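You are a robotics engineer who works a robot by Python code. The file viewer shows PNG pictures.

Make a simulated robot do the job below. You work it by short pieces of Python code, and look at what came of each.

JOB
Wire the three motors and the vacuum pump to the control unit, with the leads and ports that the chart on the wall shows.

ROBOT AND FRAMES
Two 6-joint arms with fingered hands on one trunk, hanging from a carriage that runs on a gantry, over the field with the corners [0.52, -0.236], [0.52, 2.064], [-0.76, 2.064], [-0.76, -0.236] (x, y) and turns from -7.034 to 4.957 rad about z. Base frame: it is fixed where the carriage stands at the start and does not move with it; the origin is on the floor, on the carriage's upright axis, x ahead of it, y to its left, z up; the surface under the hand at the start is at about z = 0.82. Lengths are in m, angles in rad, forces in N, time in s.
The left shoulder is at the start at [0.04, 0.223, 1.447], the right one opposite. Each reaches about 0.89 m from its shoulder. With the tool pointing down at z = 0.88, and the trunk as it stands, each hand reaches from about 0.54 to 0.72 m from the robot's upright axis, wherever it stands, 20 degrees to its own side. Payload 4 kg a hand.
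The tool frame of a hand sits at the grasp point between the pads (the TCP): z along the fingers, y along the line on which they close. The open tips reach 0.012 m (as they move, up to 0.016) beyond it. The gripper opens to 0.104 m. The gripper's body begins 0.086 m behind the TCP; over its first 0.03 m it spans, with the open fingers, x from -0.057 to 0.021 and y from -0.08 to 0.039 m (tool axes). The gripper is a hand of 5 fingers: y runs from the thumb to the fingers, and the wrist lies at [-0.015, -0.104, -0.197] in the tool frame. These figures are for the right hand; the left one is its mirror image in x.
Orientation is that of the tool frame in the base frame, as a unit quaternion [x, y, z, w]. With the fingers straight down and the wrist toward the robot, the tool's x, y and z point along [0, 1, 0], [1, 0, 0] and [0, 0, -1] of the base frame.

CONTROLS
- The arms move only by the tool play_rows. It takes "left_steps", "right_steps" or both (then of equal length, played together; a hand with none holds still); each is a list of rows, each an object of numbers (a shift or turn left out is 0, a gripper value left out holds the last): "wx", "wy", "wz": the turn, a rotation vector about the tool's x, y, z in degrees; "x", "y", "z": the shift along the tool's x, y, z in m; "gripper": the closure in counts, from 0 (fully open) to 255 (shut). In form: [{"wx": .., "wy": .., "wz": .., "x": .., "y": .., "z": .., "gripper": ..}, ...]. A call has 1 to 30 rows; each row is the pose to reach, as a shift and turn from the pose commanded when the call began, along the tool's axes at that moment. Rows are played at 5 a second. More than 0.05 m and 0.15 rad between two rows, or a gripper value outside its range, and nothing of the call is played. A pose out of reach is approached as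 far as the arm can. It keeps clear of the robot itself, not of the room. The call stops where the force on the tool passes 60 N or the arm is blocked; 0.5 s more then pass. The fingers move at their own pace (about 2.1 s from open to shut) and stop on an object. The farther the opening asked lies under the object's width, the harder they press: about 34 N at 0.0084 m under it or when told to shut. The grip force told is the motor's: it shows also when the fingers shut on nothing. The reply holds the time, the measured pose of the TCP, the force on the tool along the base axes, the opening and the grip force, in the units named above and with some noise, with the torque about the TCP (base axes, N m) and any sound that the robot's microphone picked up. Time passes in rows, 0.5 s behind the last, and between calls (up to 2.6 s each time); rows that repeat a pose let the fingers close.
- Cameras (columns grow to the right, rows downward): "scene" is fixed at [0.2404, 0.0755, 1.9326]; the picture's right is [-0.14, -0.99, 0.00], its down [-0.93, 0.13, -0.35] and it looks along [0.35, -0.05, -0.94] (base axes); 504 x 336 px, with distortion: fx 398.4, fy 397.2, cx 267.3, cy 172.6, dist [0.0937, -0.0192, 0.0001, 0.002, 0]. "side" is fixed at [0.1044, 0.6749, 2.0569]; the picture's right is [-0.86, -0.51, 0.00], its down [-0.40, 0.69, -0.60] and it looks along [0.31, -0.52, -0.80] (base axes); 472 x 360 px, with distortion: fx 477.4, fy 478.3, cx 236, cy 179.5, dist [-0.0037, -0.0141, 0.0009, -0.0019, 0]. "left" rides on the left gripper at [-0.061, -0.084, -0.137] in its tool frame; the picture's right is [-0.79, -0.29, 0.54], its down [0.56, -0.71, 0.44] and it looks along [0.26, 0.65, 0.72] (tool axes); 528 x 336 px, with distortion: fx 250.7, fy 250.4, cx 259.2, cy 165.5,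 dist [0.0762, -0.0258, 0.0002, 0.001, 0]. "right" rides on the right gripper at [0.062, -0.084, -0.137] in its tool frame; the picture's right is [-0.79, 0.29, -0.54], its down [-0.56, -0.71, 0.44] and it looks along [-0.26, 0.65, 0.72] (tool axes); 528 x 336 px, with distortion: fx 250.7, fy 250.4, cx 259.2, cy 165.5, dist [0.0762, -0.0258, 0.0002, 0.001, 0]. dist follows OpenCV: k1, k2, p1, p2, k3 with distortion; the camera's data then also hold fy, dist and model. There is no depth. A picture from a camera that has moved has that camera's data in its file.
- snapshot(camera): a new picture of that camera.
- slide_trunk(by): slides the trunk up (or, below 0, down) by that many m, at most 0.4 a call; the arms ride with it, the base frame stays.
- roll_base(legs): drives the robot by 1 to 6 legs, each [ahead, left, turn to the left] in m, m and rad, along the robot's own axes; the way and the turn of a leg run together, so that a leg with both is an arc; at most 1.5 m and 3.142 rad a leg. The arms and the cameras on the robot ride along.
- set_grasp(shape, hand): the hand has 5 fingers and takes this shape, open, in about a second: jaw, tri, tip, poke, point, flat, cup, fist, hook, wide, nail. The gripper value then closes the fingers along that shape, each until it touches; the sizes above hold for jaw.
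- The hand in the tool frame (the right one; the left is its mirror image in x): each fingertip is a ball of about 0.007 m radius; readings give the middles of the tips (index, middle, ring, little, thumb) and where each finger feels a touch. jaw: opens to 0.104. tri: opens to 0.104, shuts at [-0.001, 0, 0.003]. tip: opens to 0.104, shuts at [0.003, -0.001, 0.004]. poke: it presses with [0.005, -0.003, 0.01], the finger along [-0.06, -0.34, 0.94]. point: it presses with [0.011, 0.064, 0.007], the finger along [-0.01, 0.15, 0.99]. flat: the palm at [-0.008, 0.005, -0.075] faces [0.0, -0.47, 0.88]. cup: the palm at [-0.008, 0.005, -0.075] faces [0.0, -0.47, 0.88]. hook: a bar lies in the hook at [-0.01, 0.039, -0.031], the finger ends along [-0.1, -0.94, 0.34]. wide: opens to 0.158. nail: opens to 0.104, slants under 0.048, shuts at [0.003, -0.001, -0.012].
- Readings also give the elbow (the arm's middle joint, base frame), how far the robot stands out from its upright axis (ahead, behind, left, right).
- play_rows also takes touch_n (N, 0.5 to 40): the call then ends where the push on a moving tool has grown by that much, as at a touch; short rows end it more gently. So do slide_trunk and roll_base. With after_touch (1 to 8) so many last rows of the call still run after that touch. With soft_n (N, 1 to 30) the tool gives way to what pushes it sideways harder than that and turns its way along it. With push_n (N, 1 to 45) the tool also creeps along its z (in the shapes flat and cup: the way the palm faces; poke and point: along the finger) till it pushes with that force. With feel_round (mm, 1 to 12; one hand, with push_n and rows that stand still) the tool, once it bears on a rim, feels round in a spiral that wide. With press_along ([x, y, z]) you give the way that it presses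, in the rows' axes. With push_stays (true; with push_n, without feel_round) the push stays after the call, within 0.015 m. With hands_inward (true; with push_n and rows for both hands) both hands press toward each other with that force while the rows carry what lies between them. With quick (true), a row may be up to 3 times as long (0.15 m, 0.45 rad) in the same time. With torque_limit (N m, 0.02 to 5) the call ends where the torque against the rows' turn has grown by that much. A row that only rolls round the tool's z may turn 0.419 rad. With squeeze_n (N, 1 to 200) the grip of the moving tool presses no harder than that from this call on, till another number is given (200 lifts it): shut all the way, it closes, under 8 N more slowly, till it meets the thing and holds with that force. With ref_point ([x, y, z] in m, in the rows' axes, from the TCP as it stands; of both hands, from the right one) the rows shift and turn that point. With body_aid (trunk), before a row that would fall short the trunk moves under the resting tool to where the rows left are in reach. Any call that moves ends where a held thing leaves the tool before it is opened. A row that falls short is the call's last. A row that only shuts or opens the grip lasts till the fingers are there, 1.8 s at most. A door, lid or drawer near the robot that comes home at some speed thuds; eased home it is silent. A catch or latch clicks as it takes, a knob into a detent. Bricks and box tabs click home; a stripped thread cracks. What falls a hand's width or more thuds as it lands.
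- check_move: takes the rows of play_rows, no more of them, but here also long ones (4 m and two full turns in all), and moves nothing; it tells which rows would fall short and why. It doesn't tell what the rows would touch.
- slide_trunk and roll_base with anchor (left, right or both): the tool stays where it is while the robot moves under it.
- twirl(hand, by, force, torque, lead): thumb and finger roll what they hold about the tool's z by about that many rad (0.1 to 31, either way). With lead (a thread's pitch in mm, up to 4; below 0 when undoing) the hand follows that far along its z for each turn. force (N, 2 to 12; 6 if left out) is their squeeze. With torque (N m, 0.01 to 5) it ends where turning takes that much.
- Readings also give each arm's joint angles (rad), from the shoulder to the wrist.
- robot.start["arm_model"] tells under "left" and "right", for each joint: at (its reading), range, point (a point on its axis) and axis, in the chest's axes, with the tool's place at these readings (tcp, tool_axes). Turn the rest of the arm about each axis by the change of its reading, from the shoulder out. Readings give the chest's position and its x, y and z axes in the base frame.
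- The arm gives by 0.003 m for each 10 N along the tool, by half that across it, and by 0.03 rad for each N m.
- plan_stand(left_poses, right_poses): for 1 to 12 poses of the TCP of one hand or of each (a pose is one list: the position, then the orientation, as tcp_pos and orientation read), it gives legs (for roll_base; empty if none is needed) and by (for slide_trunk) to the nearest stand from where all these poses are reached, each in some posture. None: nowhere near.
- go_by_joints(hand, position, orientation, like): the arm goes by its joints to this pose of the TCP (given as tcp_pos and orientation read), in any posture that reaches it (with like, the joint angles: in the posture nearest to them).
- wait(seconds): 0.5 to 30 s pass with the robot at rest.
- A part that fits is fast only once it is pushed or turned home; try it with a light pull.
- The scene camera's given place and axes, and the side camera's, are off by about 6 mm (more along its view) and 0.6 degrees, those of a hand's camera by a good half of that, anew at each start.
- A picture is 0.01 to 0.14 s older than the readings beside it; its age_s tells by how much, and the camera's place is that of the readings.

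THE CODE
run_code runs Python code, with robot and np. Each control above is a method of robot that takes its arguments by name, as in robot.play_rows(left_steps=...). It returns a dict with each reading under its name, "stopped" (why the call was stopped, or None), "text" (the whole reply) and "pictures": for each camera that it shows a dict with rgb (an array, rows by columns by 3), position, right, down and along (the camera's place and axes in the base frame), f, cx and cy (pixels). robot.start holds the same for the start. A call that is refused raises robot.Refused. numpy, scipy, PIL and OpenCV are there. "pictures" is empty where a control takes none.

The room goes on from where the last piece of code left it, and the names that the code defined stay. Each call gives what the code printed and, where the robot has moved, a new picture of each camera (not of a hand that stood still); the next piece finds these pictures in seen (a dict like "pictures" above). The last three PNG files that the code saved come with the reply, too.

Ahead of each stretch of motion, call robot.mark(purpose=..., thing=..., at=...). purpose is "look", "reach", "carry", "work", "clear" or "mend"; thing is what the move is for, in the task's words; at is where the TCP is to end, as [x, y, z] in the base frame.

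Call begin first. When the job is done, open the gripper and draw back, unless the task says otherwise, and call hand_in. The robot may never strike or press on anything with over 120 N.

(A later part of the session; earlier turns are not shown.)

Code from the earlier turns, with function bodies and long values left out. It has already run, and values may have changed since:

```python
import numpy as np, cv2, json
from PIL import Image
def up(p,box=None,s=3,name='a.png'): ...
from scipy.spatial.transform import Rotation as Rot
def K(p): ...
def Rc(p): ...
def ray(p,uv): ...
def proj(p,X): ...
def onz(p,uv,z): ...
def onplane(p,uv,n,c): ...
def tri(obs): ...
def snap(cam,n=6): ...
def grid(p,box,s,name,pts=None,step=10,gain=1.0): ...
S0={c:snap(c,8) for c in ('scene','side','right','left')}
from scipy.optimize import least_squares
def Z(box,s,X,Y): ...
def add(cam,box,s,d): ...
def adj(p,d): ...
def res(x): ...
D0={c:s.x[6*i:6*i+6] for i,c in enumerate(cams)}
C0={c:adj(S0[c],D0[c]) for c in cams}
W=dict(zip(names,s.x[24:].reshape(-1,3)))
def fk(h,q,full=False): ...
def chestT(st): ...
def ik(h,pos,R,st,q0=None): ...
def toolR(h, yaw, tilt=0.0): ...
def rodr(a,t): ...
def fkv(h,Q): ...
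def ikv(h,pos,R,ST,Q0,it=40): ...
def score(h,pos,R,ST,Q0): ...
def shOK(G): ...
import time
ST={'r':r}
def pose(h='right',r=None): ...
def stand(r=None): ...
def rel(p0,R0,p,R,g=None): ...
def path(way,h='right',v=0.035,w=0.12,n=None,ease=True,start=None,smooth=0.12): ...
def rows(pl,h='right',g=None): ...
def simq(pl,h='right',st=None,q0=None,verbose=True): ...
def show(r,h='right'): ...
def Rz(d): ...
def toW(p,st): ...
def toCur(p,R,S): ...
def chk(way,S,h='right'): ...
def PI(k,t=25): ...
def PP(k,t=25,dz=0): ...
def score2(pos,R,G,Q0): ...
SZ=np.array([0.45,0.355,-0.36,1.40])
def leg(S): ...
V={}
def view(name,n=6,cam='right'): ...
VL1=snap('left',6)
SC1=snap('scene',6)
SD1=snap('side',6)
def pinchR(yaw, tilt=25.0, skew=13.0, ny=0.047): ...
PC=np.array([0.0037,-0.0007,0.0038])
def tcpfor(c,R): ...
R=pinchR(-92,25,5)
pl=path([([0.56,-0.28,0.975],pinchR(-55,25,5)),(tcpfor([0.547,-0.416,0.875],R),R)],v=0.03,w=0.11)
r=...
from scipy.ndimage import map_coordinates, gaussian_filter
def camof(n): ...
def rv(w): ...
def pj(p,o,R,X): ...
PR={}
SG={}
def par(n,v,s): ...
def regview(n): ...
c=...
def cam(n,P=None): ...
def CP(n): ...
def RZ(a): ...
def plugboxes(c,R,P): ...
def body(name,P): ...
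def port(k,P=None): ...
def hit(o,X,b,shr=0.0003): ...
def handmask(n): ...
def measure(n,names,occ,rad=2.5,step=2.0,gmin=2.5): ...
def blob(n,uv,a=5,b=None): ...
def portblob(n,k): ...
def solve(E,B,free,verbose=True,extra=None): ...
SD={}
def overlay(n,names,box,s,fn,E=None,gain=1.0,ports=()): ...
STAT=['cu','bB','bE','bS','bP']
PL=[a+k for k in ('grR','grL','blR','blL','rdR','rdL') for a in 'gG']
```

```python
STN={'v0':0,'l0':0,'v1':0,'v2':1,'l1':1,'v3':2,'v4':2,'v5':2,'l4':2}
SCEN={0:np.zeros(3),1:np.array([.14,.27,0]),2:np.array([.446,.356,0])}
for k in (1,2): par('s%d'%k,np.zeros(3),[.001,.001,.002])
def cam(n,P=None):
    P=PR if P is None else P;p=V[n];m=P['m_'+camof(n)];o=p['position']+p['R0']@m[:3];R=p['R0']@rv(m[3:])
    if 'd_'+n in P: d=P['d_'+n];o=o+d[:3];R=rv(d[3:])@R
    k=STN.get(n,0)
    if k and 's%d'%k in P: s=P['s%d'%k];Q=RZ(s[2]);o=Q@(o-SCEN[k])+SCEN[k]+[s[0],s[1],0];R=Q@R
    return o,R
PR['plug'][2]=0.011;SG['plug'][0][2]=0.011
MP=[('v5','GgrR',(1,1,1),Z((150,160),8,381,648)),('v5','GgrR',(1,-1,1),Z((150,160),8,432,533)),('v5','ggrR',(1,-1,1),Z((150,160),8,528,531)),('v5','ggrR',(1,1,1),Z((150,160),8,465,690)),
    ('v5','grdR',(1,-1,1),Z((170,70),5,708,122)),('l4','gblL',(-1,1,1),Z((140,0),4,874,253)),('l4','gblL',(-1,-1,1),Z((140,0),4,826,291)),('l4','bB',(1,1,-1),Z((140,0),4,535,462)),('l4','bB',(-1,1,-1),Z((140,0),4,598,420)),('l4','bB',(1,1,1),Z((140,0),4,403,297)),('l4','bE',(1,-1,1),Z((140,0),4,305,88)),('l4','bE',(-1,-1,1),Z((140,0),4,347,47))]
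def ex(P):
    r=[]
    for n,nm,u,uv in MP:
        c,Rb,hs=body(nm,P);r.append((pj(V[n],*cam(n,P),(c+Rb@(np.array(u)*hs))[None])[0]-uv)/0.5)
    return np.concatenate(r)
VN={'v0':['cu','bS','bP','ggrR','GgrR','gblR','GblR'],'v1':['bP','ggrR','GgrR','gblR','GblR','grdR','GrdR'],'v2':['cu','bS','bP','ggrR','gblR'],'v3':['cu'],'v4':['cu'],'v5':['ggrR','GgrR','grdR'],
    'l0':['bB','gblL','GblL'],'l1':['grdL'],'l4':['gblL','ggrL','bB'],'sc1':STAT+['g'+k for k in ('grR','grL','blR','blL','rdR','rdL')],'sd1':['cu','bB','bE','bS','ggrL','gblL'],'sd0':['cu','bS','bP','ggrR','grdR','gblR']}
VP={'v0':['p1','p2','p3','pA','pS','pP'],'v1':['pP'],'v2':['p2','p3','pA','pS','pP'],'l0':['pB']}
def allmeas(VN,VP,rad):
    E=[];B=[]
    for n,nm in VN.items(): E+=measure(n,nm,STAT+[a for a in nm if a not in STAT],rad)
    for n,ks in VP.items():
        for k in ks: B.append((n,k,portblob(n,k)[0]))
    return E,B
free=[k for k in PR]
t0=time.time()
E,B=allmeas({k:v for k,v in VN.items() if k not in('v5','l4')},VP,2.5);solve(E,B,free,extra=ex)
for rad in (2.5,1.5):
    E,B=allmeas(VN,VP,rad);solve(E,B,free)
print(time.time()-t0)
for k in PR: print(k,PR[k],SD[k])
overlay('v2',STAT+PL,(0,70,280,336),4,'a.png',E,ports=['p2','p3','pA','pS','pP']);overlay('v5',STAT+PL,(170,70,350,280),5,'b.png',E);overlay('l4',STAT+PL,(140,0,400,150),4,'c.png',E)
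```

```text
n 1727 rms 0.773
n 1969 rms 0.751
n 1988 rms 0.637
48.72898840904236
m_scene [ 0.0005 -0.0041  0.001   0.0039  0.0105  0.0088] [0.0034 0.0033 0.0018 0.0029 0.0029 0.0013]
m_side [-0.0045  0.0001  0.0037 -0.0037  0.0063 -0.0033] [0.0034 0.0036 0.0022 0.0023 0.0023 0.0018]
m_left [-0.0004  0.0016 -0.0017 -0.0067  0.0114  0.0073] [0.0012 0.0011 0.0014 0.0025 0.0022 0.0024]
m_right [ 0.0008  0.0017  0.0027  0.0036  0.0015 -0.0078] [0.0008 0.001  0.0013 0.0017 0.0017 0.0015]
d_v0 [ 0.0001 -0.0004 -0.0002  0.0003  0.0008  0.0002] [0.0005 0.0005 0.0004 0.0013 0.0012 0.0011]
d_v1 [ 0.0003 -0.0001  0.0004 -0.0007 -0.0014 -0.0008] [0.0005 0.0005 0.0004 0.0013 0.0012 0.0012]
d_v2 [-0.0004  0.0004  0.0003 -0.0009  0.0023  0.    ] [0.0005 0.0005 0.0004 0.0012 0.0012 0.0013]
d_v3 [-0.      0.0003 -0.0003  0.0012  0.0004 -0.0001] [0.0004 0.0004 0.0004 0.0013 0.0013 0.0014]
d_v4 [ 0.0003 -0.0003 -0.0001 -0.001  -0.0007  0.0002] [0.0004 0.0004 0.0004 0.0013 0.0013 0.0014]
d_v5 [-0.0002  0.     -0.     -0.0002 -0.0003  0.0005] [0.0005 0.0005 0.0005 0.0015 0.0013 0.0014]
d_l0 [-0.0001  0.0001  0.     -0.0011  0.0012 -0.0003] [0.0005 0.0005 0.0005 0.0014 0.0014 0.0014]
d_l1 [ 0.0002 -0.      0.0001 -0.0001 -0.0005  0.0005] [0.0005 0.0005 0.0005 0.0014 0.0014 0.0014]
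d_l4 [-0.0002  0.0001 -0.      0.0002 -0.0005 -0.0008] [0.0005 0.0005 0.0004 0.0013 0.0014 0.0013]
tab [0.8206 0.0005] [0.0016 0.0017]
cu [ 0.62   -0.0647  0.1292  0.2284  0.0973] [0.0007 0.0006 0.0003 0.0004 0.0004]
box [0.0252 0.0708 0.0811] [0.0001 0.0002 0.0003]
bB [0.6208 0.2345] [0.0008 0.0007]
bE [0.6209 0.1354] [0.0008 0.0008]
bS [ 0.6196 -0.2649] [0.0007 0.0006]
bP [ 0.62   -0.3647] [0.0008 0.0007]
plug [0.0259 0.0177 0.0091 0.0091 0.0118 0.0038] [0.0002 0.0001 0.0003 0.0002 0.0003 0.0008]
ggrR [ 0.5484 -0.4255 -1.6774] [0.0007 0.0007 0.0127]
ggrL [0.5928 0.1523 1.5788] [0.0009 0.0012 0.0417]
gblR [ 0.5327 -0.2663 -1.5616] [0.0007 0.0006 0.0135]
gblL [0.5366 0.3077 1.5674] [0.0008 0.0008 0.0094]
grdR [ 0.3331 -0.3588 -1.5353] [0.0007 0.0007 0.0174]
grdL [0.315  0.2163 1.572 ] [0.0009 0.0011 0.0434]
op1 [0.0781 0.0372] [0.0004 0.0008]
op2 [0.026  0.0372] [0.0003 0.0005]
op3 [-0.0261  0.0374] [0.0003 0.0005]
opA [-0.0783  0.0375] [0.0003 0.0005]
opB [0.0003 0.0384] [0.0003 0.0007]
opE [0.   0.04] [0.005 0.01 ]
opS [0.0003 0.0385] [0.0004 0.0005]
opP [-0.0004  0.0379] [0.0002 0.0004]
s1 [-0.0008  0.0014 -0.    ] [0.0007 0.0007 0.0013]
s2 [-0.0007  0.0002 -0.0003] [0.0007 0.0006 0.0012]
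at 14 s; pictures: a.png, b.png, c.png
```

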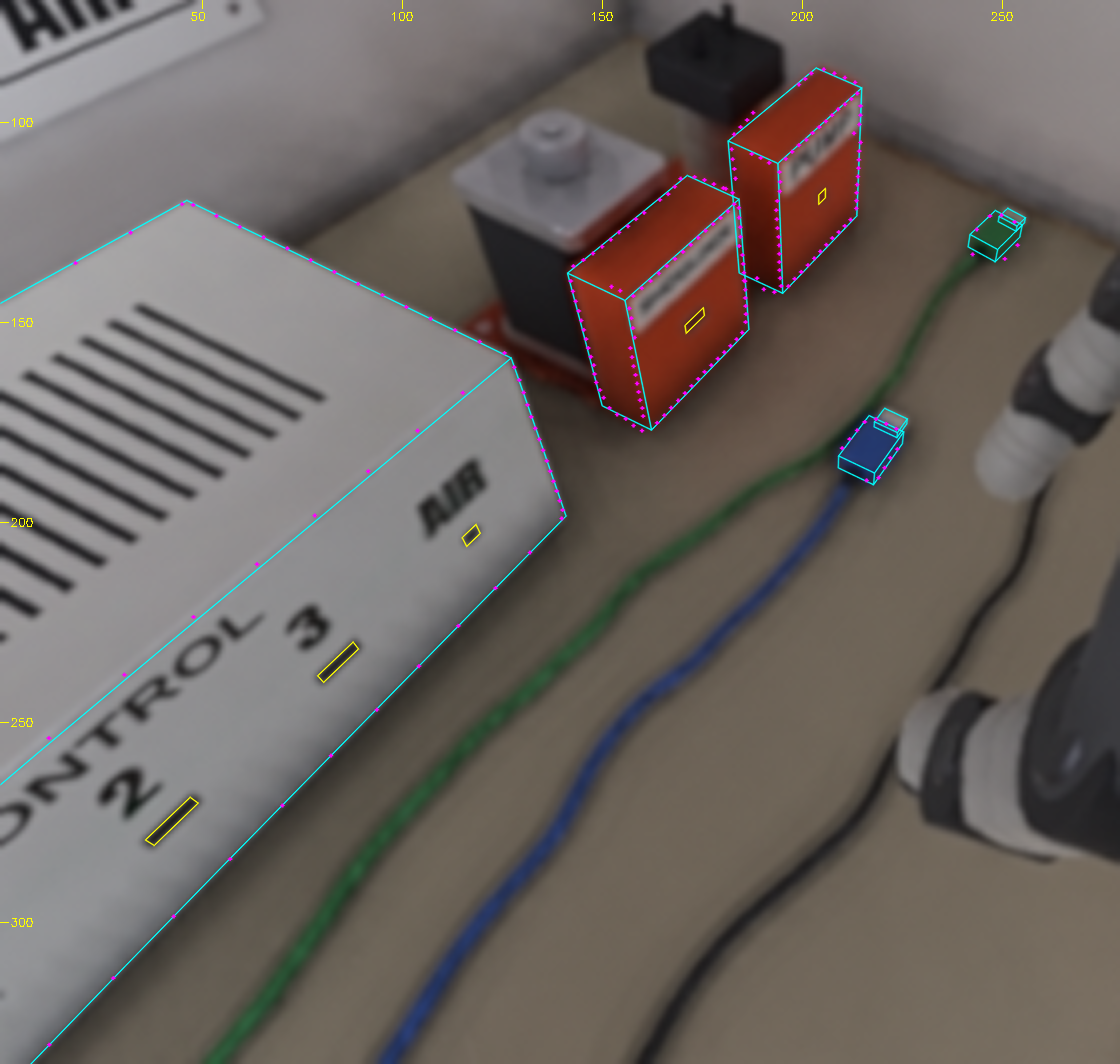

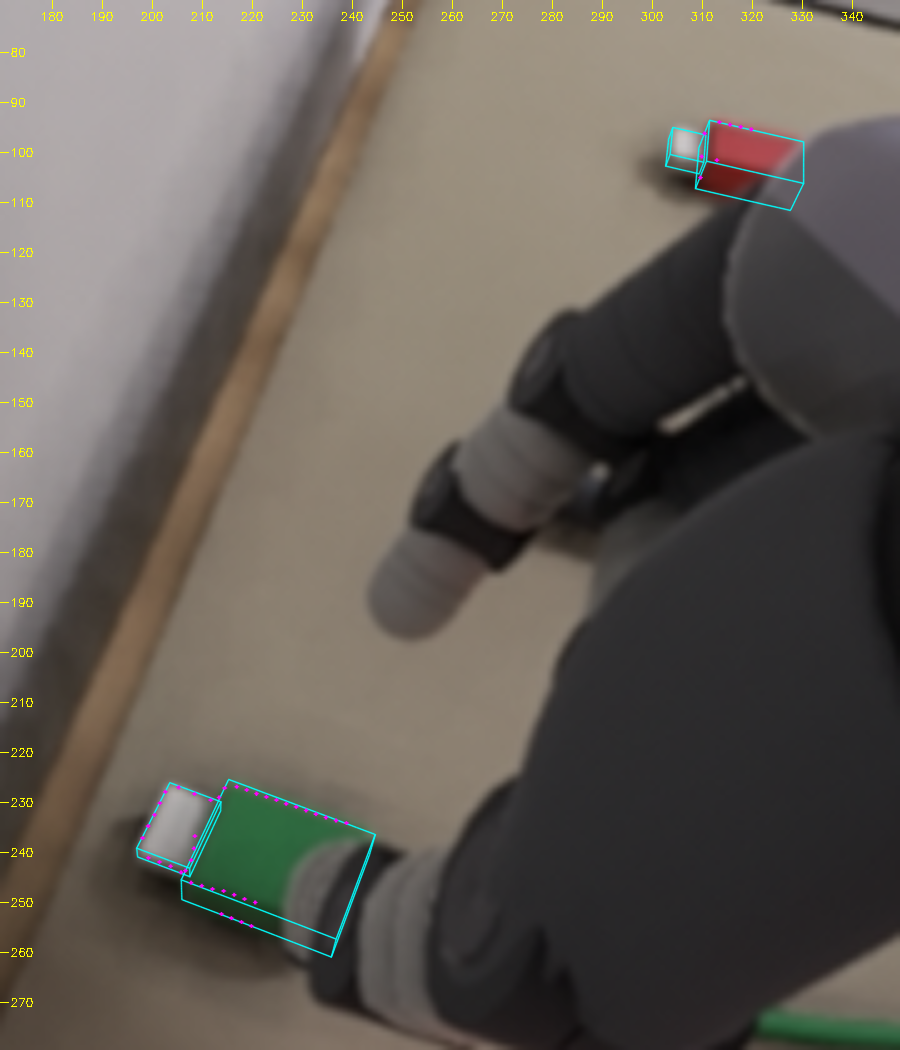

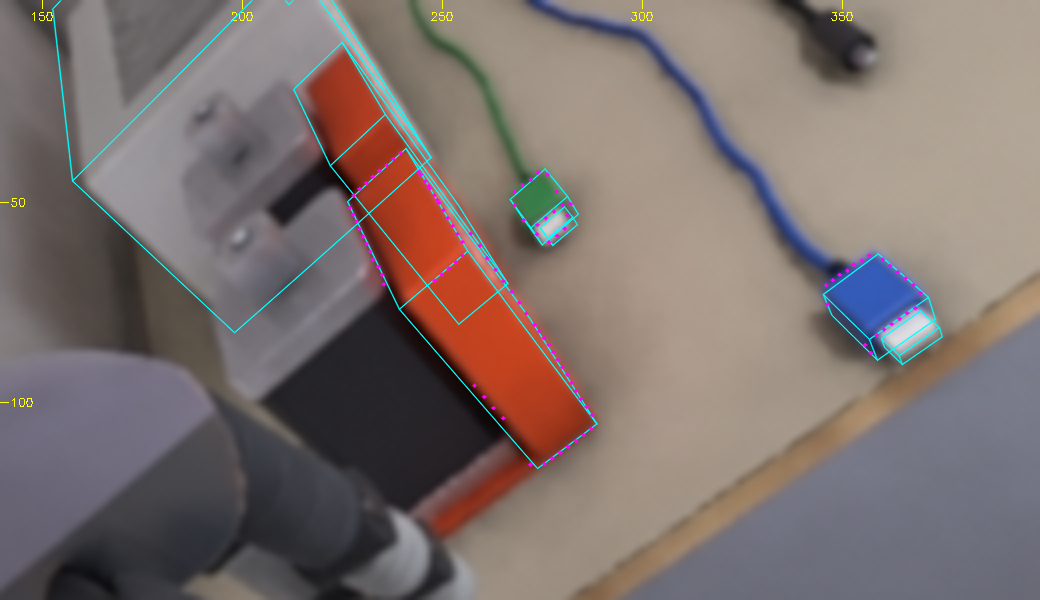

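```python
def tipW(n,i):
    p,R=V[n]['tcp'];return p+R@np.array(V[n]['rd']['right_fingertips'][i])
for n in ('v5','v4'):
    print(n,pj(V[n],*cam(n),np.array([tipW(n,0),tipW(n,4)])),'nominal',proj(V[n],tipW(n,0)))
print('observed',Z((150,160),8,817,233))
c,Rb,hs=body('ggrR',PR);yawp=np.degrees(PR['ggrR'][2]);gc=c+Rb@[-0.0025,0,0];gc[2]=0.8275;print(gc,yawp)
for tilt in (22,25,28):
  for yw in (-88,-92,-96):
    R=pinchR(yw,tilt,5)
    print(tilt,yw,[ikv('right',tcpfor(gc,R),R,stand()+[0,0,0,dz],[0.5,0.3,0.6,-0.4,-1.3,2.7])[0][0].round(2) for dz in (0,-0.02)])
R=pinchR(0,25,13);print('p2',[ikv('right',tcpfor(port('p2')+[-0.015,0,0],R),R,stand()+[0,0,0,dz],[-0.5,0,2,-0.6,-0.8,1.6])[0][0].round(2) for dz in (0,-0.02)])
print('bracket',[onz(C0['scene'],(440,126),z) for z in (1.0,1.03,1.06)],'camera',V['v5']['position'])
grid(seen['scene'],(360,90,460,210),9,'a.png',pts=[proj(CP('sc1'),V['v5']['position'])])
```

```text
v5 [[251.3785 187.8253]
 [238.1219 250.0558]] nominal [253.4987 187.8688]
v4 [[251.029  180.8638]
 [236.0839 251.4371]] nominal [253.2827 181.8633]
observed (251.6875, 188.6875)
[ 0.5487 -0.423   0.8275] -96.10953613934211
22 -88 [array([ 0.63,  0.47,  0.23, -0.27, -1.23,  2.73]), array([ 0.49,  0.5 ,  0.55, -0.19, -1.41,  2.68])]
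22 -92 [array([ 0.69,  0.47,  0.14, -0.27, -1.21,  2.78]), array([ 0.58,  0.49,  0.4 , -0.21, -1.38,  2.73])]
22 -96 [array([ 0.78,  0.47,  0.03, -0.29, -1.16,  2.83]), array([ 0.73,  0.49,  0.14, -0.25, -1.29,  2.8 ])]
25 -88 [array([ 0.55,  0.47,  0.36, -0.28, -1.27,  2.77]), array([ 0.45,  0.49,  0.59, -0.22, -1.41,  2.73])]
25 -92 [array([ 0.68,  0.46,  0.13, -0.32, -1.19,  2.84]), array([ 0.53,  0.48,  0.47, -0.23, -1.39,  2.78])]
25 -96 [array([ 0.64,  0.46,  0.23, -0.27, -1.28,  2.86]), array([ 0.67,  0.47,  0.23, -0.27, -1.32,  2.85])]
28 -88 [array([ 0.5 ,  0.46,  0.42, -0.31, -1.28,  2.82]), array([ 0.42,  0.48,  0.63, -0.26, -1.4 ,  2.79])]
28 -92 [array([ 0.68,  0.45,  0.12, -0.37, -1.17,  2.91]), array([ 0.49,  0.47,  0.51, -0.27, -1.39,  2.83])]
28 -96 [array([ 0.67,  0.45,  0.15, -0.34, -1.22,  2.93]), array([ 0.6 ,  0.47,  0.34, -0.29, -1.35,  2.89])]
p2 [array([-0.59, -0.14,  1.92, -0.79, -0.91,  1.82]), array([-0.6 , -0.16,  2.  , -0.76, -0.95,  1.76])]
bracket [array([ 0.6545, -0.4445,  1.    ]), array([ 0.6413, -0.4279,  1.03  ]), array([ 0.628 , -0.4113,  1.06  ])] camera [ 0.623  -0.4152  1.032 ]
at 14 s; pictures: a.png
```

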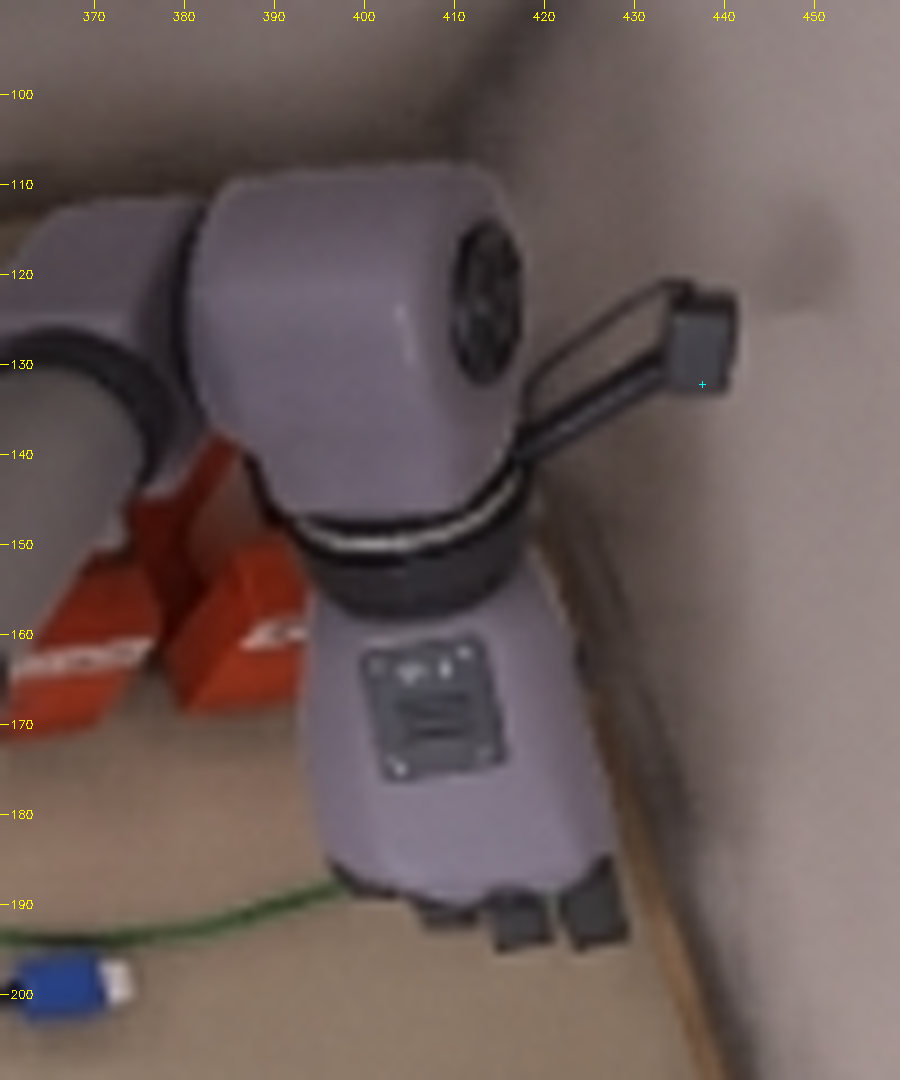

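```python
def s_inv(X,k):
    # world estimate -> frame of the robot's readings at stand k
    if not k or 's%d'%k not in PR: return np.array(X,float)
    s=PR['s%d'%k];return RZ(-s[2])@(np.array(X)-SCEN[k]-[s[0],s[1],0])+SCEN[k]
def pinch_now():
    p,R=pose();t=np.array(ST['r']['right_fingertips']);return p+R@t[0],p+R@t[4]
CUR=2
R=pinchR(-92,25,5);g=s_inv(gc,CUR)
robot.mark(purpose="reach",thing="green lead's right plug",at=tcpfor(g,R).round(4).tolist())
r=show(robot.slide_trunk(by=-0.02))
pl=path([(tcpfor(g+[0,0,0.018],R),R),(tcpfor(g+[0,0,0.004],R),R)],v=0.007,ease=False,smooth=0.05)
pl+=[(tcpfor(g+[0,0,z],R),R) for z in (0.003,0.002,0.001,0,-0.001,-0.002,-0.003)]
simq(pl)
r=show(robot.play_rows(right_steps=rows(pl),touch_n=1.5));print(pinch_now(),g)
view('v6');STN['v6']=CUR;regview('v6')
overlay('v6',['ggrR','GgrR'],(180,150,320,290),7,'a.png',gain=1.4)
```

```text
t 15.0 stopped: None | pos [0.5454, -0.4091, 0.8582] q [-0.651, 0.727, -0.162, -0.145] F [0.0, 0.3, -0.5] M [0.0, 0.01, 0.0] w 0.0299 grip 0.1
    right_fingertips: [[0.0068, 0.0219, 0.0044], [-0.0104, -0.0037, -0.0474], [-0.0263, -0.0071, -0.0547], [-0.0424, -0.0099, -0.0619], [-0.0001, -0.0234, 0.0031]]
    right_joint angles: [0.38, 0.518, 0.0, 0.799, -0.15, -1.593, 2.759]
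right 12 rows; max err 0.0000 min margin 0.22 end q [ 0.54  0.48  0.45 -0.24 -1.39  2.79] joints min y -0.347 max x 0.655 min z 0.962 elbow [ 0.52 -0.08  1.13] wrist [ 0.65 -0.33  1.  ]
t 17.3 stopped: stopped in row 8 (right hand): the force on the tool changed by as much as was asked; the commanded pose now lies on the row's line, as far along as the tool got | pos [0.5499, -0.4209, 0.8305] q [-0.651, 0.728, -0.161, -0.145] F [0.4, 0.0, 0.5] M [-0.01, -0.04, 0.01] w 0.0302 grip 0.0
    right_fingertips: [[0.0068, 0.0219, 0.0044], [-0.0104, -0.0037, -0.0474], [-0.0263, -0.0071, -0.0547], [-0.0424, -0.0099, -0.0619], [-0.0001, -0.0234, 0.0031]]
    right_touch: [-, -, -, -, [-0.0052, -0.0265, 0.0126]]
    right_joint angles: [0.525, 0.487, 0.0, 0.483, -0.227, -1.405, 2.777]
    right joints allow a turn about the tool's z of: [0.175, -4.189]
    stopped in row 8 (right hand): the force on the tool changed by as much as was asked; the commanded pose now lies on the row's line, as far along as the tool got
(array([ 0.5274, -0.4267,  0.8284]), array([ 0.5732, -0.4245,  0.8287])) [ 0.5496 -0.4231  0.8275]
at 17 s; pictures: scene, right, left, side, a.png
```

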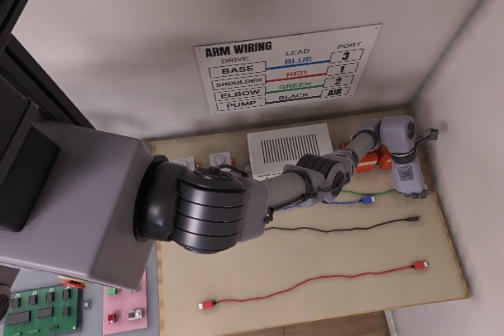

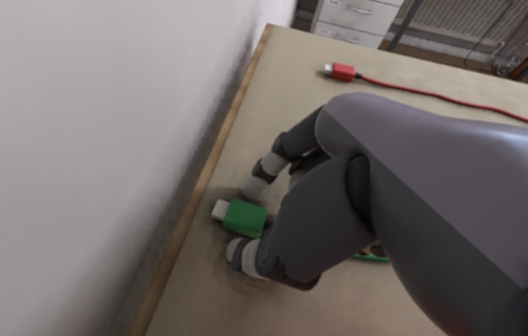

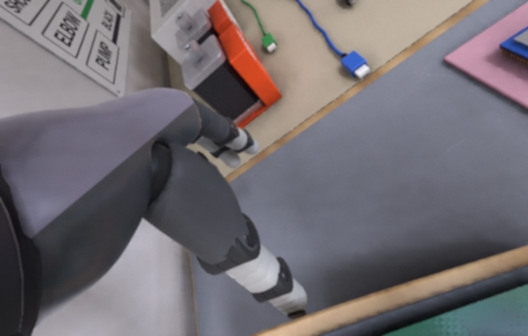

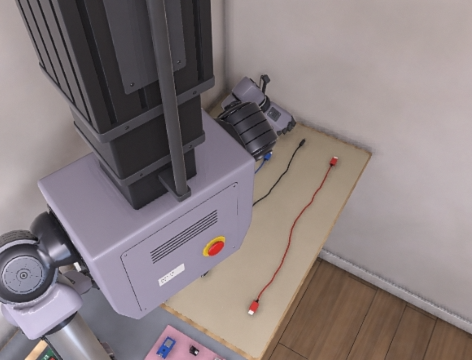

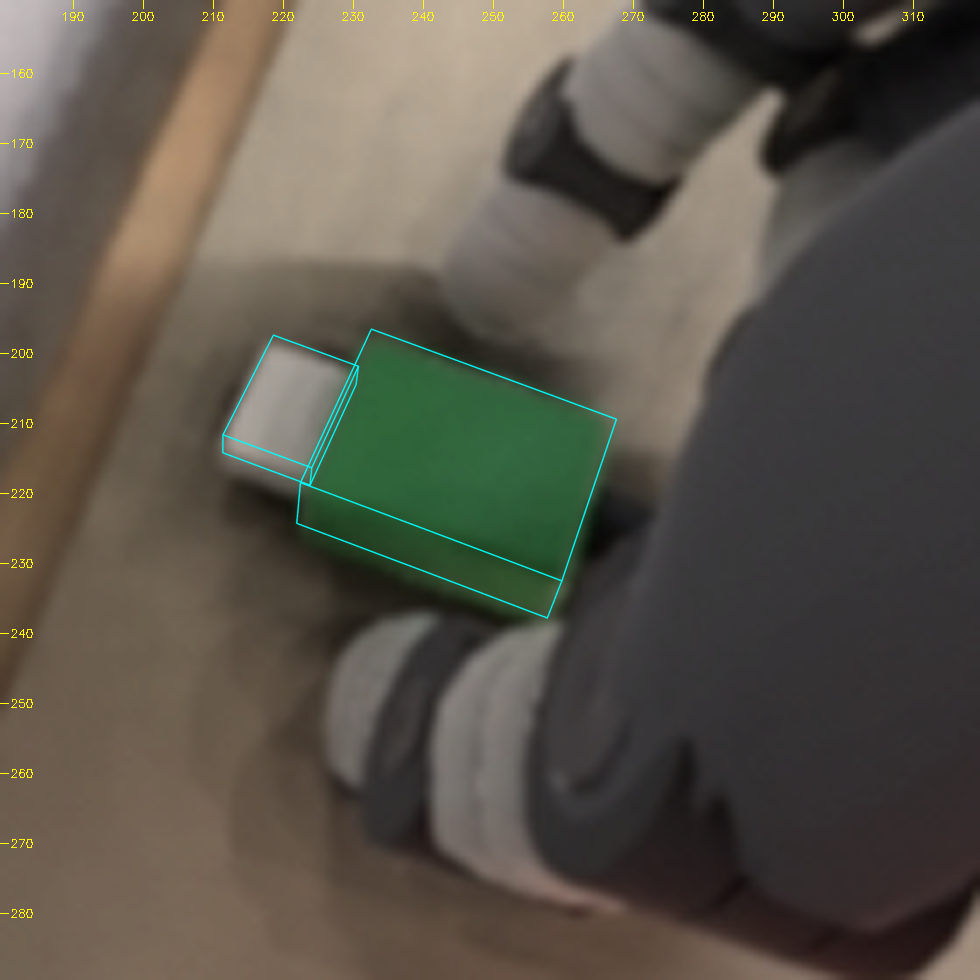

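```python
r=show(robot.play_rows(right_steps=[{'gripper':255}],squeeze_n=30));print(pinch_now())
view('v7');STN['v7']=CUR;regview('v7')
overlay('v7',['ggrR','GgrR'],(180,150,320,290),7,'a.png',gain=1.4)
```

```text
t 18.8 stopped: None | pos [0.548, -0.4196, 0.8324] q [-0.65, 0.728, -0.163, -0.145] F [-0.1, -1.9, 2.9] M [0.03, -0.06, -0.02] w 0.0086 grip 30.4
    right_mean force: [0.46, -0.67, 1.74]
    right_fingertips: [[0.0056, 0.0101, 0.0047], [-0.0102, -0.0042, -0.0526], [-0.0253, -0.0065, -0.0612], [-0.0427, -0.01, -0.0665], [-0.006, -0.013, 0.002]]
    right_touch: [[0.0054, 0.0051, 0.004], -, -, -, [-0.0045, -0.0095, 0.0028]]
    right_joint angles: [0.513, 0.489, 0.0, 0.508, -0.22, -1.417, 2.779]
    right joints allow a turn about the tool's z of: [0.175, -4.189]
(array([ 0.5373, -0.4256,  0.83  ]), array([ 0.5616, -0.4164,  0.8287]))
at 19 s; pictures: scene, right, side, a.png
```

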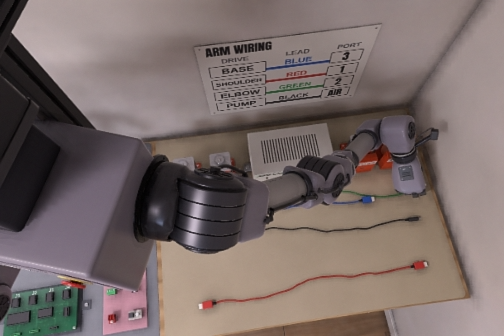

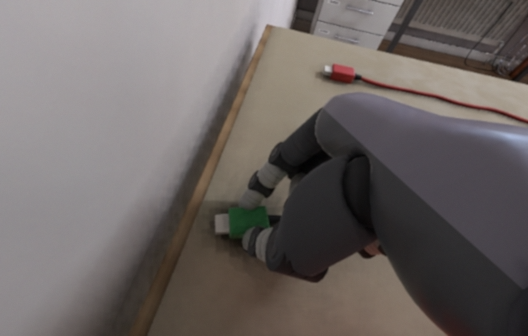

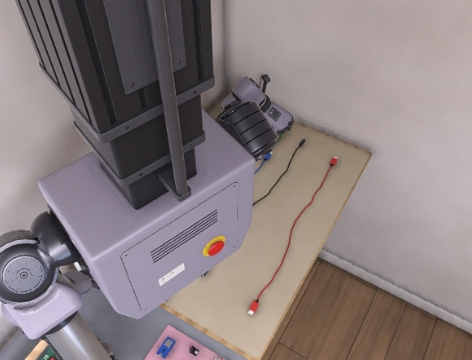

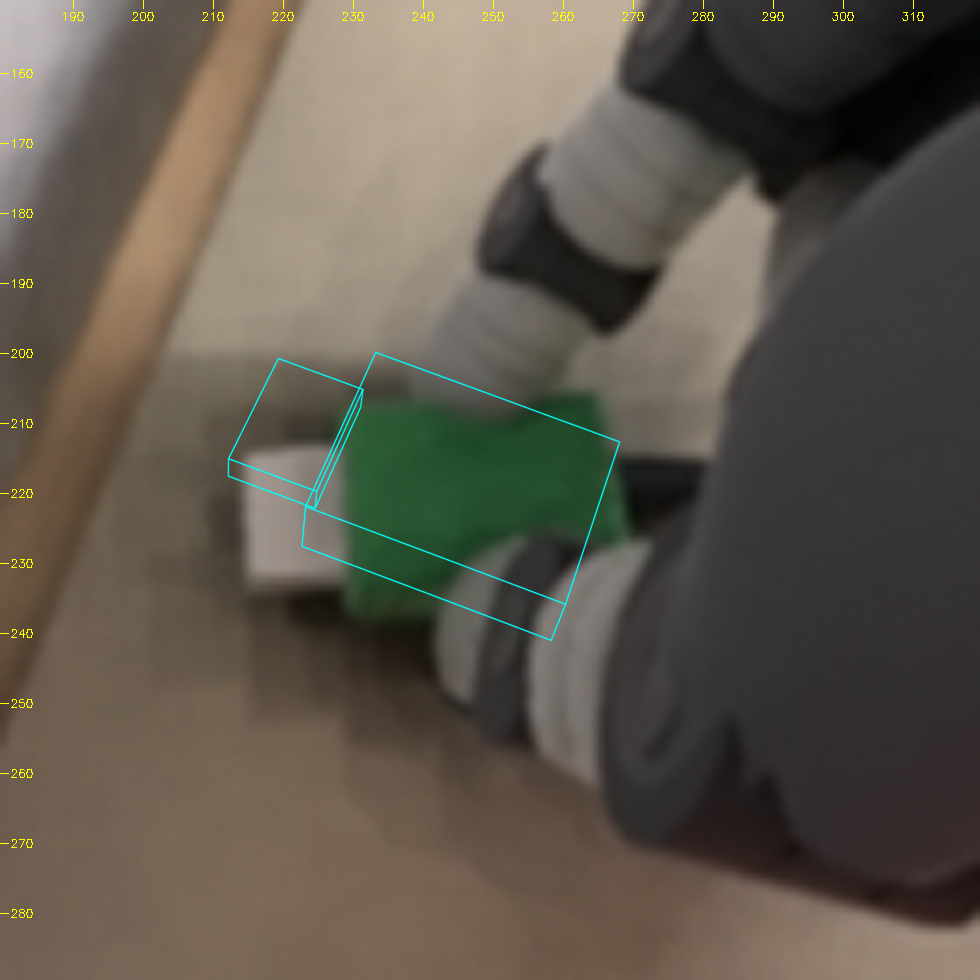

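```python
POLY_OPEN=[[(240,185),(252,160),(330,88),(528,110),(528,336),(400,336),(370,275),(310,298),(228,278),(223,245),(235,234),(259,236),(265,224),(274,214),(278,180),(255,201)]]
V['v6']['poly']=POLY_OPEN
PR['plug'][2]=0.011;PR['plug'][5]=0.0045
MP=[('v6','ggrR',(1,1,-1),Z((180,150),7,298,538)),('v6','ggrR',(-1,1,-1),Z((180,150),7,556,634))]
VN['v6']=['ggrR','GgrR','grdR','GrdR']
VR={k:v for k,v in VN.items() if k[0]=='v'};VPR={k:v for k,v in VP.items() if k[0]=='v'}
freeR=['m_right','tab','cu','box','bS','bP','plug','ggrR','gblR','grdR','op1','op2','op3','opA','opS','opP','s1','s2']+['d_'+n for n in VR]
def ex2(P):
    p,Rr=V['v6']['tcp'];o,R=cam('v5',P)
    # fingertip seen at a known pixel; mat height felt by the thumb
    m=P['m_right'];oo=V['v5']['position']+V['v5']['R0']@m[:3];RR=V['v5']['R0']@rv(m[3:])
    return np.r_[(pj(V['v5'],oo,RR,tipW('v5',0)[None])[0]-[251.7,188.7])/0.6,(P['tab'][0]-0.8207)/0.0008]
for i,rad in enumerate((2.5,2.0,1.5)):
    E,B=allmeas(VR,VPR,rad);solve(E,B,freeR,extra=(lambda P:np.r_[ex(P),ex2(P)]) if i==0 else ex2)
for k in freeR:
    if k[:2]!='d_': print(k,PR[k],SD[k])
overlay('v6',['ggrR','GgrR'],(195,180,285,260),11,'a.png',E,gain=1.6)
```

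```text
n 1062 rms 0.718
n 1032 rms 0.636
n 1036 rms 0.59
m_right [ 0.0008  0.0005  0.0026  0.003   0.0019 -0.007 ] [0.0005 0.0005 0.001  0.0017 0.0018 0.0019]
tab [ 0.821  -0.0013] [0.0007 0.0027]
cu [ 0.6208 -0.0649  0.1291  0.2281  0.0978] [0.0009 0.0009 0.0004 0.0006 0.0005]
box [0.0252 0.0709 0.0805] [0.0002 0.0003 0.0003]
bS [ 0.6203 -0.2652] [0.0008 0.0007]
bP [ 0.6208 -0.365 ] [0.0008 0.0007]
plug [0.0259 0.0176 0.0103 0.0092 0.0119 0.0043] [0.0002 0.0002 0.0003 0.0002 0.0003 0.0006]
ggrR [ 0.5485 -0.425  -1.6614] [0.0007 0.0007 0.0083]
gblR [ 0.5332 -0.2663 -1.5637] [0.0007 0.0007 0.0138]
grdR [ 0.3337 -0.3588 -1.5372] [0.0007 0.0007 0.015 ]
op1 [0.0782 0.0372] [0.0005 0.0008]
op2 [0.0261 0.0373] [0.0003 0.0005]
op3 [-0.026   0.0376] [0.0003 0.0005]
opA [-0.0782  0.0377] [0.0003 0.0005]
opS [0.0004 0.0385] [0.0004 0.0006]
opP [-0.0004  0.0379] [0.0003 0.0004]
s1 [-0.0012  0.0016  0.0005] [0.0008 0.0008 0.0013]
s2 [-0.      0.0006 -0.0007] [0.0008 0.0007 0.0013]
at 19 s; pictures: a.png
```

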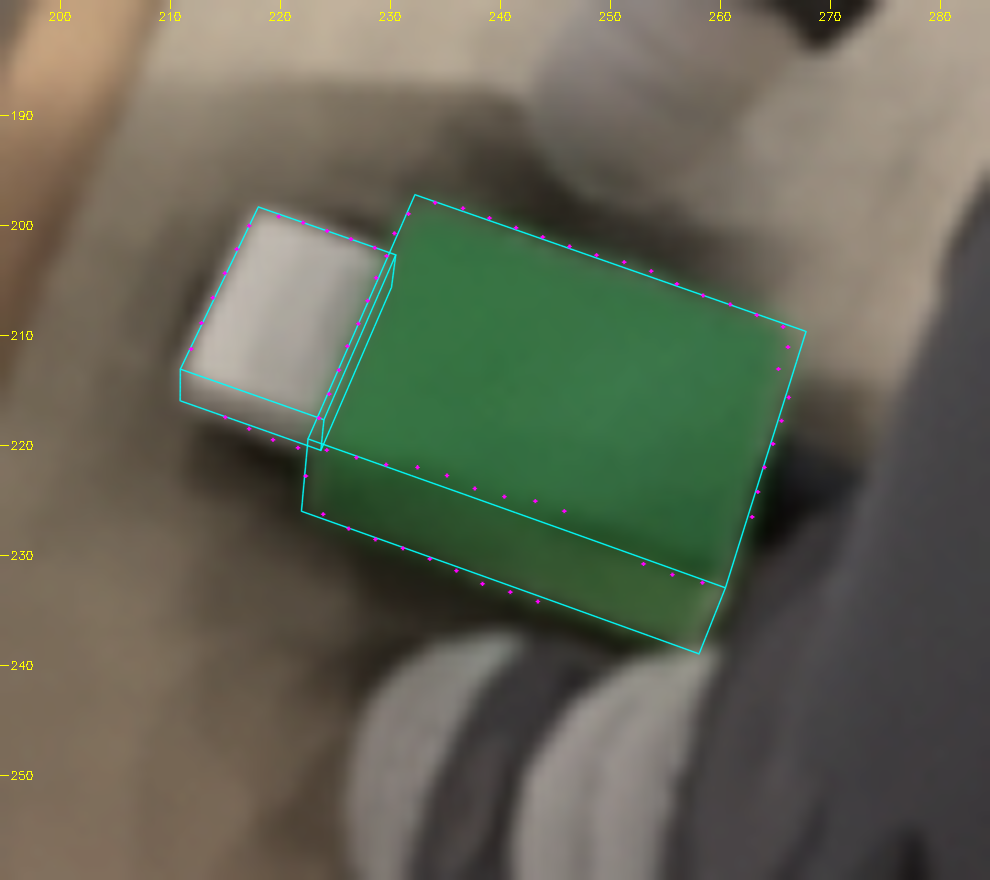

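```python
PR['plug'][2]=0.0106;PR['plug'][5]=0.0045
vs=[n for n in V if n[0]=='v']
RM=Rot.from_matrix([V[n]['tcp'][1].T@V[n]['R0'] for n in vs]).mean().as_matrix()
print([ (V[n]['tcp'][1].T@(V[n]['position']-V[n]['tcp'][0])).round(4).tolist() for n in vs],[round(Rot.from_matrix(RM.T@V[n]['tcp'][1].T@V[n]['R0']).magnitude(),4) for n in vs])
TM=np.mean([V[n]['tcp'][1].T@(V[n]['position']-V[n]['tcp'][0]) for n in vs],0)
def toolW(n):
    # tool pose in the fitted world, through the calibrated camera
    o,R=cam(n);m=PR['m_right'];R0=R@rv(m[3:]).T;Rt=R0@RM.T;return o-R0@m[:3]-Rt@TM,Rt
POLY_SHUT=[[(236,203),(244,180),(252,160),(330,88),(528,110),(528,336),(400,336),(370,275),(310,298),(245,262),(238,240),(246,226),(258,222),(272,223),(279,212),(278,190),(263,200),(259,211),(246,213)]]
def Rof(v): return RZ(v[3])@rv(np.array([0,v[4],0]))@rv(np.array([v[5],0,0]))
def vof(c,R): return np.r_[c,Rot.from_matrix(R).as_euler('ZYX')]
HT={}
def held(n,v0,sig,poly=None,fn='a.png',mp=None,rads=(3,2,1.5),box=(195,180,295,265)):
    V[n]['poly']=POLY_SHUT if poly is None else poly
    par('h'+n,v0,sig)
    if mp:
        def e(P):
            r=[]
            for nm,u,uv in mp:
                c,Rb,hs=body(nm+n,P);r.append((pj(V[n],*cam(n,P),(c+Rb@(np.array(u)*hs))[None])[0]-uv)/0.7)
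            return np.concatenate([(P['h'+n]-SG['h'+n][0])/SG['h'+n][1]]+r)
        s=least_squares(lambda x:e({**PR,'h'+n:x}),PR['h'+n]);PR['h'+n]=s.x
    nm=['h'+n,'H'+n]
    for rad in rads:
        E=measure(n,nm,nm,rad,step=1.5,gmin=1.5);solve(E,[],['h'+n],verbose=rad==rads[-1])
    v=PR['h'+n];p,R=toolW(n);HT[n]=(R.T@(v[:3]-p),R.T@Rof(v))
    print('held centre',v[:3],'yaw,pitch,roll',np.degrees(v[3:]).round(1),'sd',(SD['h'+n][:3]*1e3).round(2),np.degrees(SD['h'+n][3:]).round(1),'in tool',HT[n][0],HT[n][1][:,0])
    if fn: overlay(n,nm,box,10,fn,E,gain=1.6)
    return E
zb=lambda X,Y:Z((180,150),7,X,Y)
held('v7',[0.55,-0.422,PR['tab'][0]+0.0055,np.radians(-70),0,0],[.005,.005,.0007,.3,.03,.06],mp=[('H',(1,-1,1),zb(241,452)),('H',(1,1,-1),zb(250,592)),('h',(-1,-1,1),zb(598,394)),('h',(1,1,-1),zb(347,620))]);
```

```text
[[0.062, -0.0839, -0.1389], [0.0618, -0.0844, -0.1364], [0.0637, -0.0836, -0.1371], [0.0623, -0.0859, -0.1388], [0.0602, -0.086, -0.1374], [0.0606, -0.0849, -0.1384], [0.0607, -0.0844, -0.1393], [0.0625, -0.0858, -0.1384]] [0.0018, 0.0007, 0.0024, 0.0043, 0.0018, 0.0021, 0.002, 0.0015]
n 58 rms 0.566
held centre [ 0.5488 -0.4237  0.8263] yaw,pitch,roll [-70.1  -0.7   0.4] sd [0.33 0.12 0.56] [1.  1.5 2.6] in tool [ 0.0005 -0.0007  0.0079] [ 0.8119 -0.435   0.3893]
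at 19 s; pictures: a.png
```

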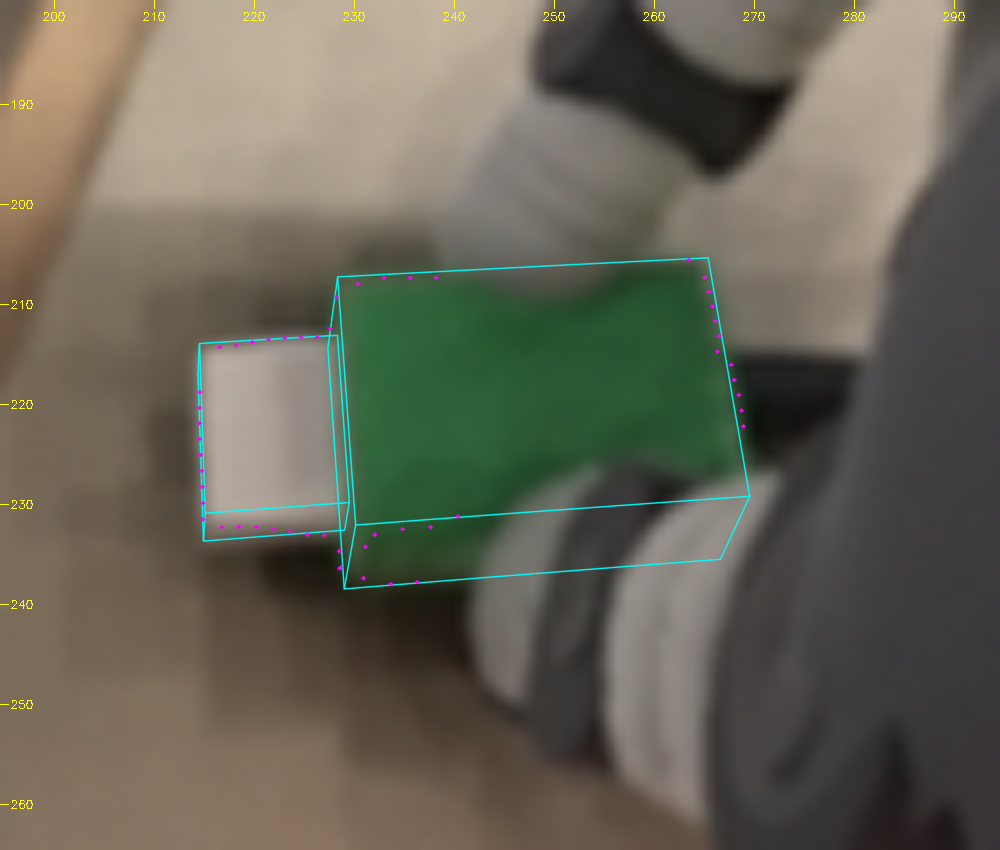

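```python
V['v0']['rd']={k:v for k,v in robot.start.items() if k!='pictures'}
for n in vs:
    rd=V[n]['rd'];s=stand(rd);p,R=fk('right',rd['right_joint angles']);Rb=RZ(s[2]);pw=Rb@p+s[[0,1,3]];Rw=Rb@R
    pt,Rt=V[n]['tcp'];Rcam=V[n]['R0']@RM.T;pc=V[n]['position']-Rcam@TM
    print(n,'tcp-fk',((pt-pw)*1e3).round(1),'cam-fk',((pc-pw)*1e3).round(1),'fit-fk',((toolW(n)[0]-pw)*1e3).round(1),'rot tcp',(Rot.from_matrix(Rt@Rw.T).as_rotvec()*1e3).round(1),'rot cam',(Rot.from_matrix(Rcam@Rw.T).as_rotvec()*1e3).round(1),'chest',rd['chest position'],rd['robot x, y, heading'])
a=robot.snapshot(camera='right')['pictures']['right'];print(a['position'],V['v7']['position'],seen['right']['position'],ST['r']['pictures'].keys(),[p['position'] for p in ST['r']['pictures'].values()])
```

```text
v0 tcp-fk [-0.5  1.   0.2] cam-fk [0.4 1.1 1. ] fit-fk [0.2 0.5 0.8] rot tcp [-0.5 -0.3  0.5] rot cam [-2.   0.6  0.8] chest [0.0004, -0.0005, 1.4467] [0.001, 0.0017, -0.003]
v1 tcp-fk [-1.5 -0.   0.6] cam-fk [-0.7 -0.3 -0.9] fit-fk [-0.2 -0.2 -0.5] rot tcp [-1.4  1.4  0.3] rot cam [-1.7  1.8  0.7] chest [0.0003, -0.0005, 1.4467] [0.001, 0.0017, -0.003]
v2 tcp-fk [-1.5  0.5 -0. ] cam-fk [ 0.6 -0.7 -0.1] fit-fk [-0.9  1.4  0.2] rot tcp [ 1.2 -0.3 -2.1] rot cam [-0.1  1.7 -1.4] chest [0.1399, 0.2733, 1.4469] [0.1395, 0.2754, -0.087]
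v3 tcp-fk [-1.1  0.4 -0.9] cam-fk [-0.   1.2 -0. ] fit-fk [-0.5  2.3 -0.5] rot tcp [ 0.7  2.9 -1.3] rot cam [-0.5 -1.   0.4] chest [0.4457, 0.3555, 1.446] [0.4468, 0.3541, -0.36]
v4 tcp-fk [ 1.6 -0.8  0.6] cam-fk [ 0.4  0.4 -0.6] fit-fk [ 0.5  0.5 -0.7] rot tcp [ 0.  -0.5 -0. ] rot cam [-0.5  0.8 -1.1] chest [0.4455, 0.3569, 1.4027] [0.4473, 0.3541, -0.36]
v5 tcp-fk [ 0.4 -0.8 -0.4] cam-fk [ 0.8  0.4 -0.6] fit-fk [ 0.3  1.  -0.5] rot tcp [ 2.9  0.8 -0.3] rot cam [ 2.4 -0.3 -2.1] chest [0.4455, 0.3568, 1.4026] [0.4472, 0.3542, -0.36]
v6 tcp-fk [ 0.9 -1.7  0.2] cam-fk [ 0.8 -0.2  0.7] fit-fk [-0.2  0.4  0.5] rot tcp [ 0.5  0.4 -1.1] rot cam [ 0.  -1.4 -1.8] chest [0.4466, 0.3567, 1.381] [0.4473, 0.3542, -0.36]
v7 tcp-fk [-1.  -0.2  0.6] cam-fk [-0.4 -0.9  1.4] fit-fk [-0.9 -0.4  1.4] rot tcp [0.3 0.8 0.3] rot cam [-0.3  2.2  0.4] chest [0.4466, 0.3563, 1.3811] [0.4473, 0.3541, -0.36]
[ 0.6261 -0.4256  0.9883] [ 0.6261 -0.4256  0.9883] [ 0.6261 -0.4256  0.9883] dict_keys([]) []
at 19 s; pictures: none, as the robot has not moved
```

```python
def fused(rd,camp=None):
    s=stand(rd);p,R=fk('right',rd['right_joint angles']);Rb=RZ(s[2]);ps=[Rb@p+s[[0,1,3]]];Rs=[Rb@R];w=[2.]
    pt,Rt=pose('right',rd);ps.append(pt);Rs.append(Rt);w.append(1.)
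    if camp is not None:
        Rcam=camp[1]@RM.T;ps.append(camp[0]-Rcam@TM);Rs.append(Rcam);w.append(1.)
    return np.average(ps,0,w),Rot.from_matrix(Rs).mean(w).as_matrix()
def fuseview(n):
    v=V[n]
    if 'rawcam' not in v: v['rawcam']=(v['position'].copy(),Rc(v))
    p,R=fused(v['rd'],v['rawcam']);v['tcp']=(p,R);v['position']=p+R@TM;v['R0']=R@RM;v['right'],v['down'],v['along']=v['R0'].T
for n in vs: fuseview(n)
def look(n,k=6):
    view(n,k);STN[n]=CUR;regview(n);fuseview(n);return V[n]
def pose_f(): return fused(ST['r'])
def rows(pl,h='right',g=None):
    p0,R0=pose_f() if h=='right' else pose(h);return [rel(p0,R0,p,R,g) for p,R in pl]
E,B=allmeas(VR,VPR,1.5);solve(E,B,freeR,extra=ex2)
for k in freeR: print(k,PR[k],SD[k])
held('v7',PR['hv7']*[1,1,0,1,0,0]+[0,0,PR['tab'][0]+0.0054,0,0,0],[.005,.005,.0007,.3,.03,.06],fn=None)
TIPL=PR['plug'][0]/2+PR['plug'][3]
def toolfor(H,tip,yaw=0.,pitch=0.,roll=0.,tipl=None):
    # tool pose (robot's frame) that puts the held plug's tip at `tip`
    Rp=Rof([0,0,0,*np.radians([yaw,pitch,roll])]);R=Rp@H[1].T;c=s_inv(tip,CUR)-Rp@[TIPL if tipl is None else tipl,0,0]
    return c-R@H[0],R
H=HT['v7'];p0,R0=pose_f()
tg=toolfor(H,port('p2')+[-0.05,0,0.003])
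way=[(p0+[-0.003,0.004,0.045],R0),toolfor(H,[0.545,-0.27,0.895],-40),toolfor(H,[0.555,-0.11,0.885],-8),tg]
pl=path(way,v=0.025,w=0.1,start=(p0,R0));simq(pl)
fin=toolfor(H,port('p2')+[0.009,0,0]);print('home q',ikv('right',*fin,stand(),simq(pl,verbose=False)[-1][0])[0])
c=robot.check_move(right_steps=rows(pl+[fin]));print(c['text'].split('\n')[0])
if 'short' not in c['text']:
    robot.mark(purpose="carry",thing="green lead's right plug to port 2",at=tg[0].round(4).tolist())
    r=show(robot.play_rows(right_steps=rows(pl)));look('v8')
    p,R=toolW('v8');PR['hv8']=vof(p+R@H[0],R@H[1])
    overlay('v8',['cu','hv8','Hv8'],(100,130,320,300),5,'a.png',ports=['p1','p2','p3','pA'],gain=1.2)
```

```text
n 1012 rms 0.553
m_right [ 0.0015  0.0013  0.0028  0.0043  0.0012 -0.0079] [0.0005 0.0005 0.001  0.0017 0.0018 0.0019]
tab [0.8213 0.0001] [0.0007 0.0027]
cu [ 0.6199 -0.0651  0.1289  0.228   0.0977] [0.0009 0.0009 0.0004 0.0006 0.0005]
box [0.0251 0.071  0.0799] [0.0002 0.0003 0.0003]
bS [ 0.6197 -0.2653] [0.0008 0.0007]
bP [ 0.6203 -0.3649] [0.0008 0.0007]
plug [0.0257 0.0177 0.0102 0.0093 0.0122 0.0041] [0.0002 0.0002 0.0003 0.0002 0.0003 0.0006]
ggrR [ 0.5482 -0.4249 -1.6577] [0.0007 0.0007 0.0083]
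gblR [ 0.5326 -0.2661 -1.5631] [0.0007 0.0007 0.0137]
grdR [ 0.3331 -0.359  -1.5355] [0.0007 0.0006 0.0151]
op1 [0.0782 0.0372] [0.0005 0.0008]
op2 [0.0262 0.0371] [0.0003 0.0005]
op3 [-0.0259  0.0373] [0.0003 0.0005]
opA [-0.0781  0.0374] [0.0003 0.0005]
opS [0.0003 0.0381] [0.0004 0.0006]
opP [-0.0002  0.038 ] [0.0003 0.0004]
s1 [-0.0006  0.001  -0.    ] [0.0008 0.0008 0.0013]
s2 [ 0.0001  0.0006 -0.0012] [0.0008 0.0007 0.0012]
d_v0 [-0.0002 -0.0004 -0.0002  0.0003  0.0008  0.0006] [0.0005 0.0005 0.0004 0.0012 0.0013 0.0011]
d_v1 [ 0.0003  0.      0.0003 -0.0003 -0.0007 -0.0001] [0.0005 0.0005 0.0004 0.0013 0.0012 0.0012]
d_v2 [-0.0002  0.0003  0.0001 -0.0002  0.0013 -0.0002] [0.0005 0.0005 0.0004 0.0012 0.0012 0.0013]
d_v3 [ 0.0002  0.0005 -0.0003  0.0016 -0.0004  0.0002] [0.0004 0.0004 0.0004 0.0013 0.0013 0.0014]
d_v4 [ 0.0002 -0.0002 -0.0003 -0.0005 -0.0002  0.0002] [0.0004 0.0004 0.0004 0.0013 0.0013 0.0014]
d_v5 [ 0.0001  0.0001  0.      0.0001 -0.0001  0.0007] [0.0004 0.0004 0.0004 0.0014 0.0012 0.0014]
d_v6 [-0.0005 -0.0002  0.0001 -0.0003  0.001  -0.0006] [0.0004 0.0004 0.0004 0.0014 0.0012 0.0013]
n 58 rms 0.593
held centre [ 0.5493 -0.4223  0.8262] yaw,pitch,roll [-70.1  -0.6   1.8] sd [0.33 0.12 0.56] [1.  1.5 2.6] in tool [-0.     -0.0014  0.0068] [ 0.8106 -0.4353  0.3918]
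right 20 rows; max err 0.0000 min margin 0.21 end q [-0.7  -0.19  2.03 -0.9  -1.04  2.02] joints min y -0.347 max x 0.653 min z 0.976 elbow [0.25 0.26 1.1 ] wrist [0.5  0.09 1.04]
home q [[-0.5296 -0.2575  1.9409 -0.9492 -1.0865  1.9609]]
right hand would fall short: row 20, 21 (row 20: the arm would meet the robot's body; short by 0.009 m and 0.017 rad; another posture of the arm reaches the last pose; with body_aid the robot looks for a place from which the rows are in reach)
at 19 s; pictures: scene, side
```

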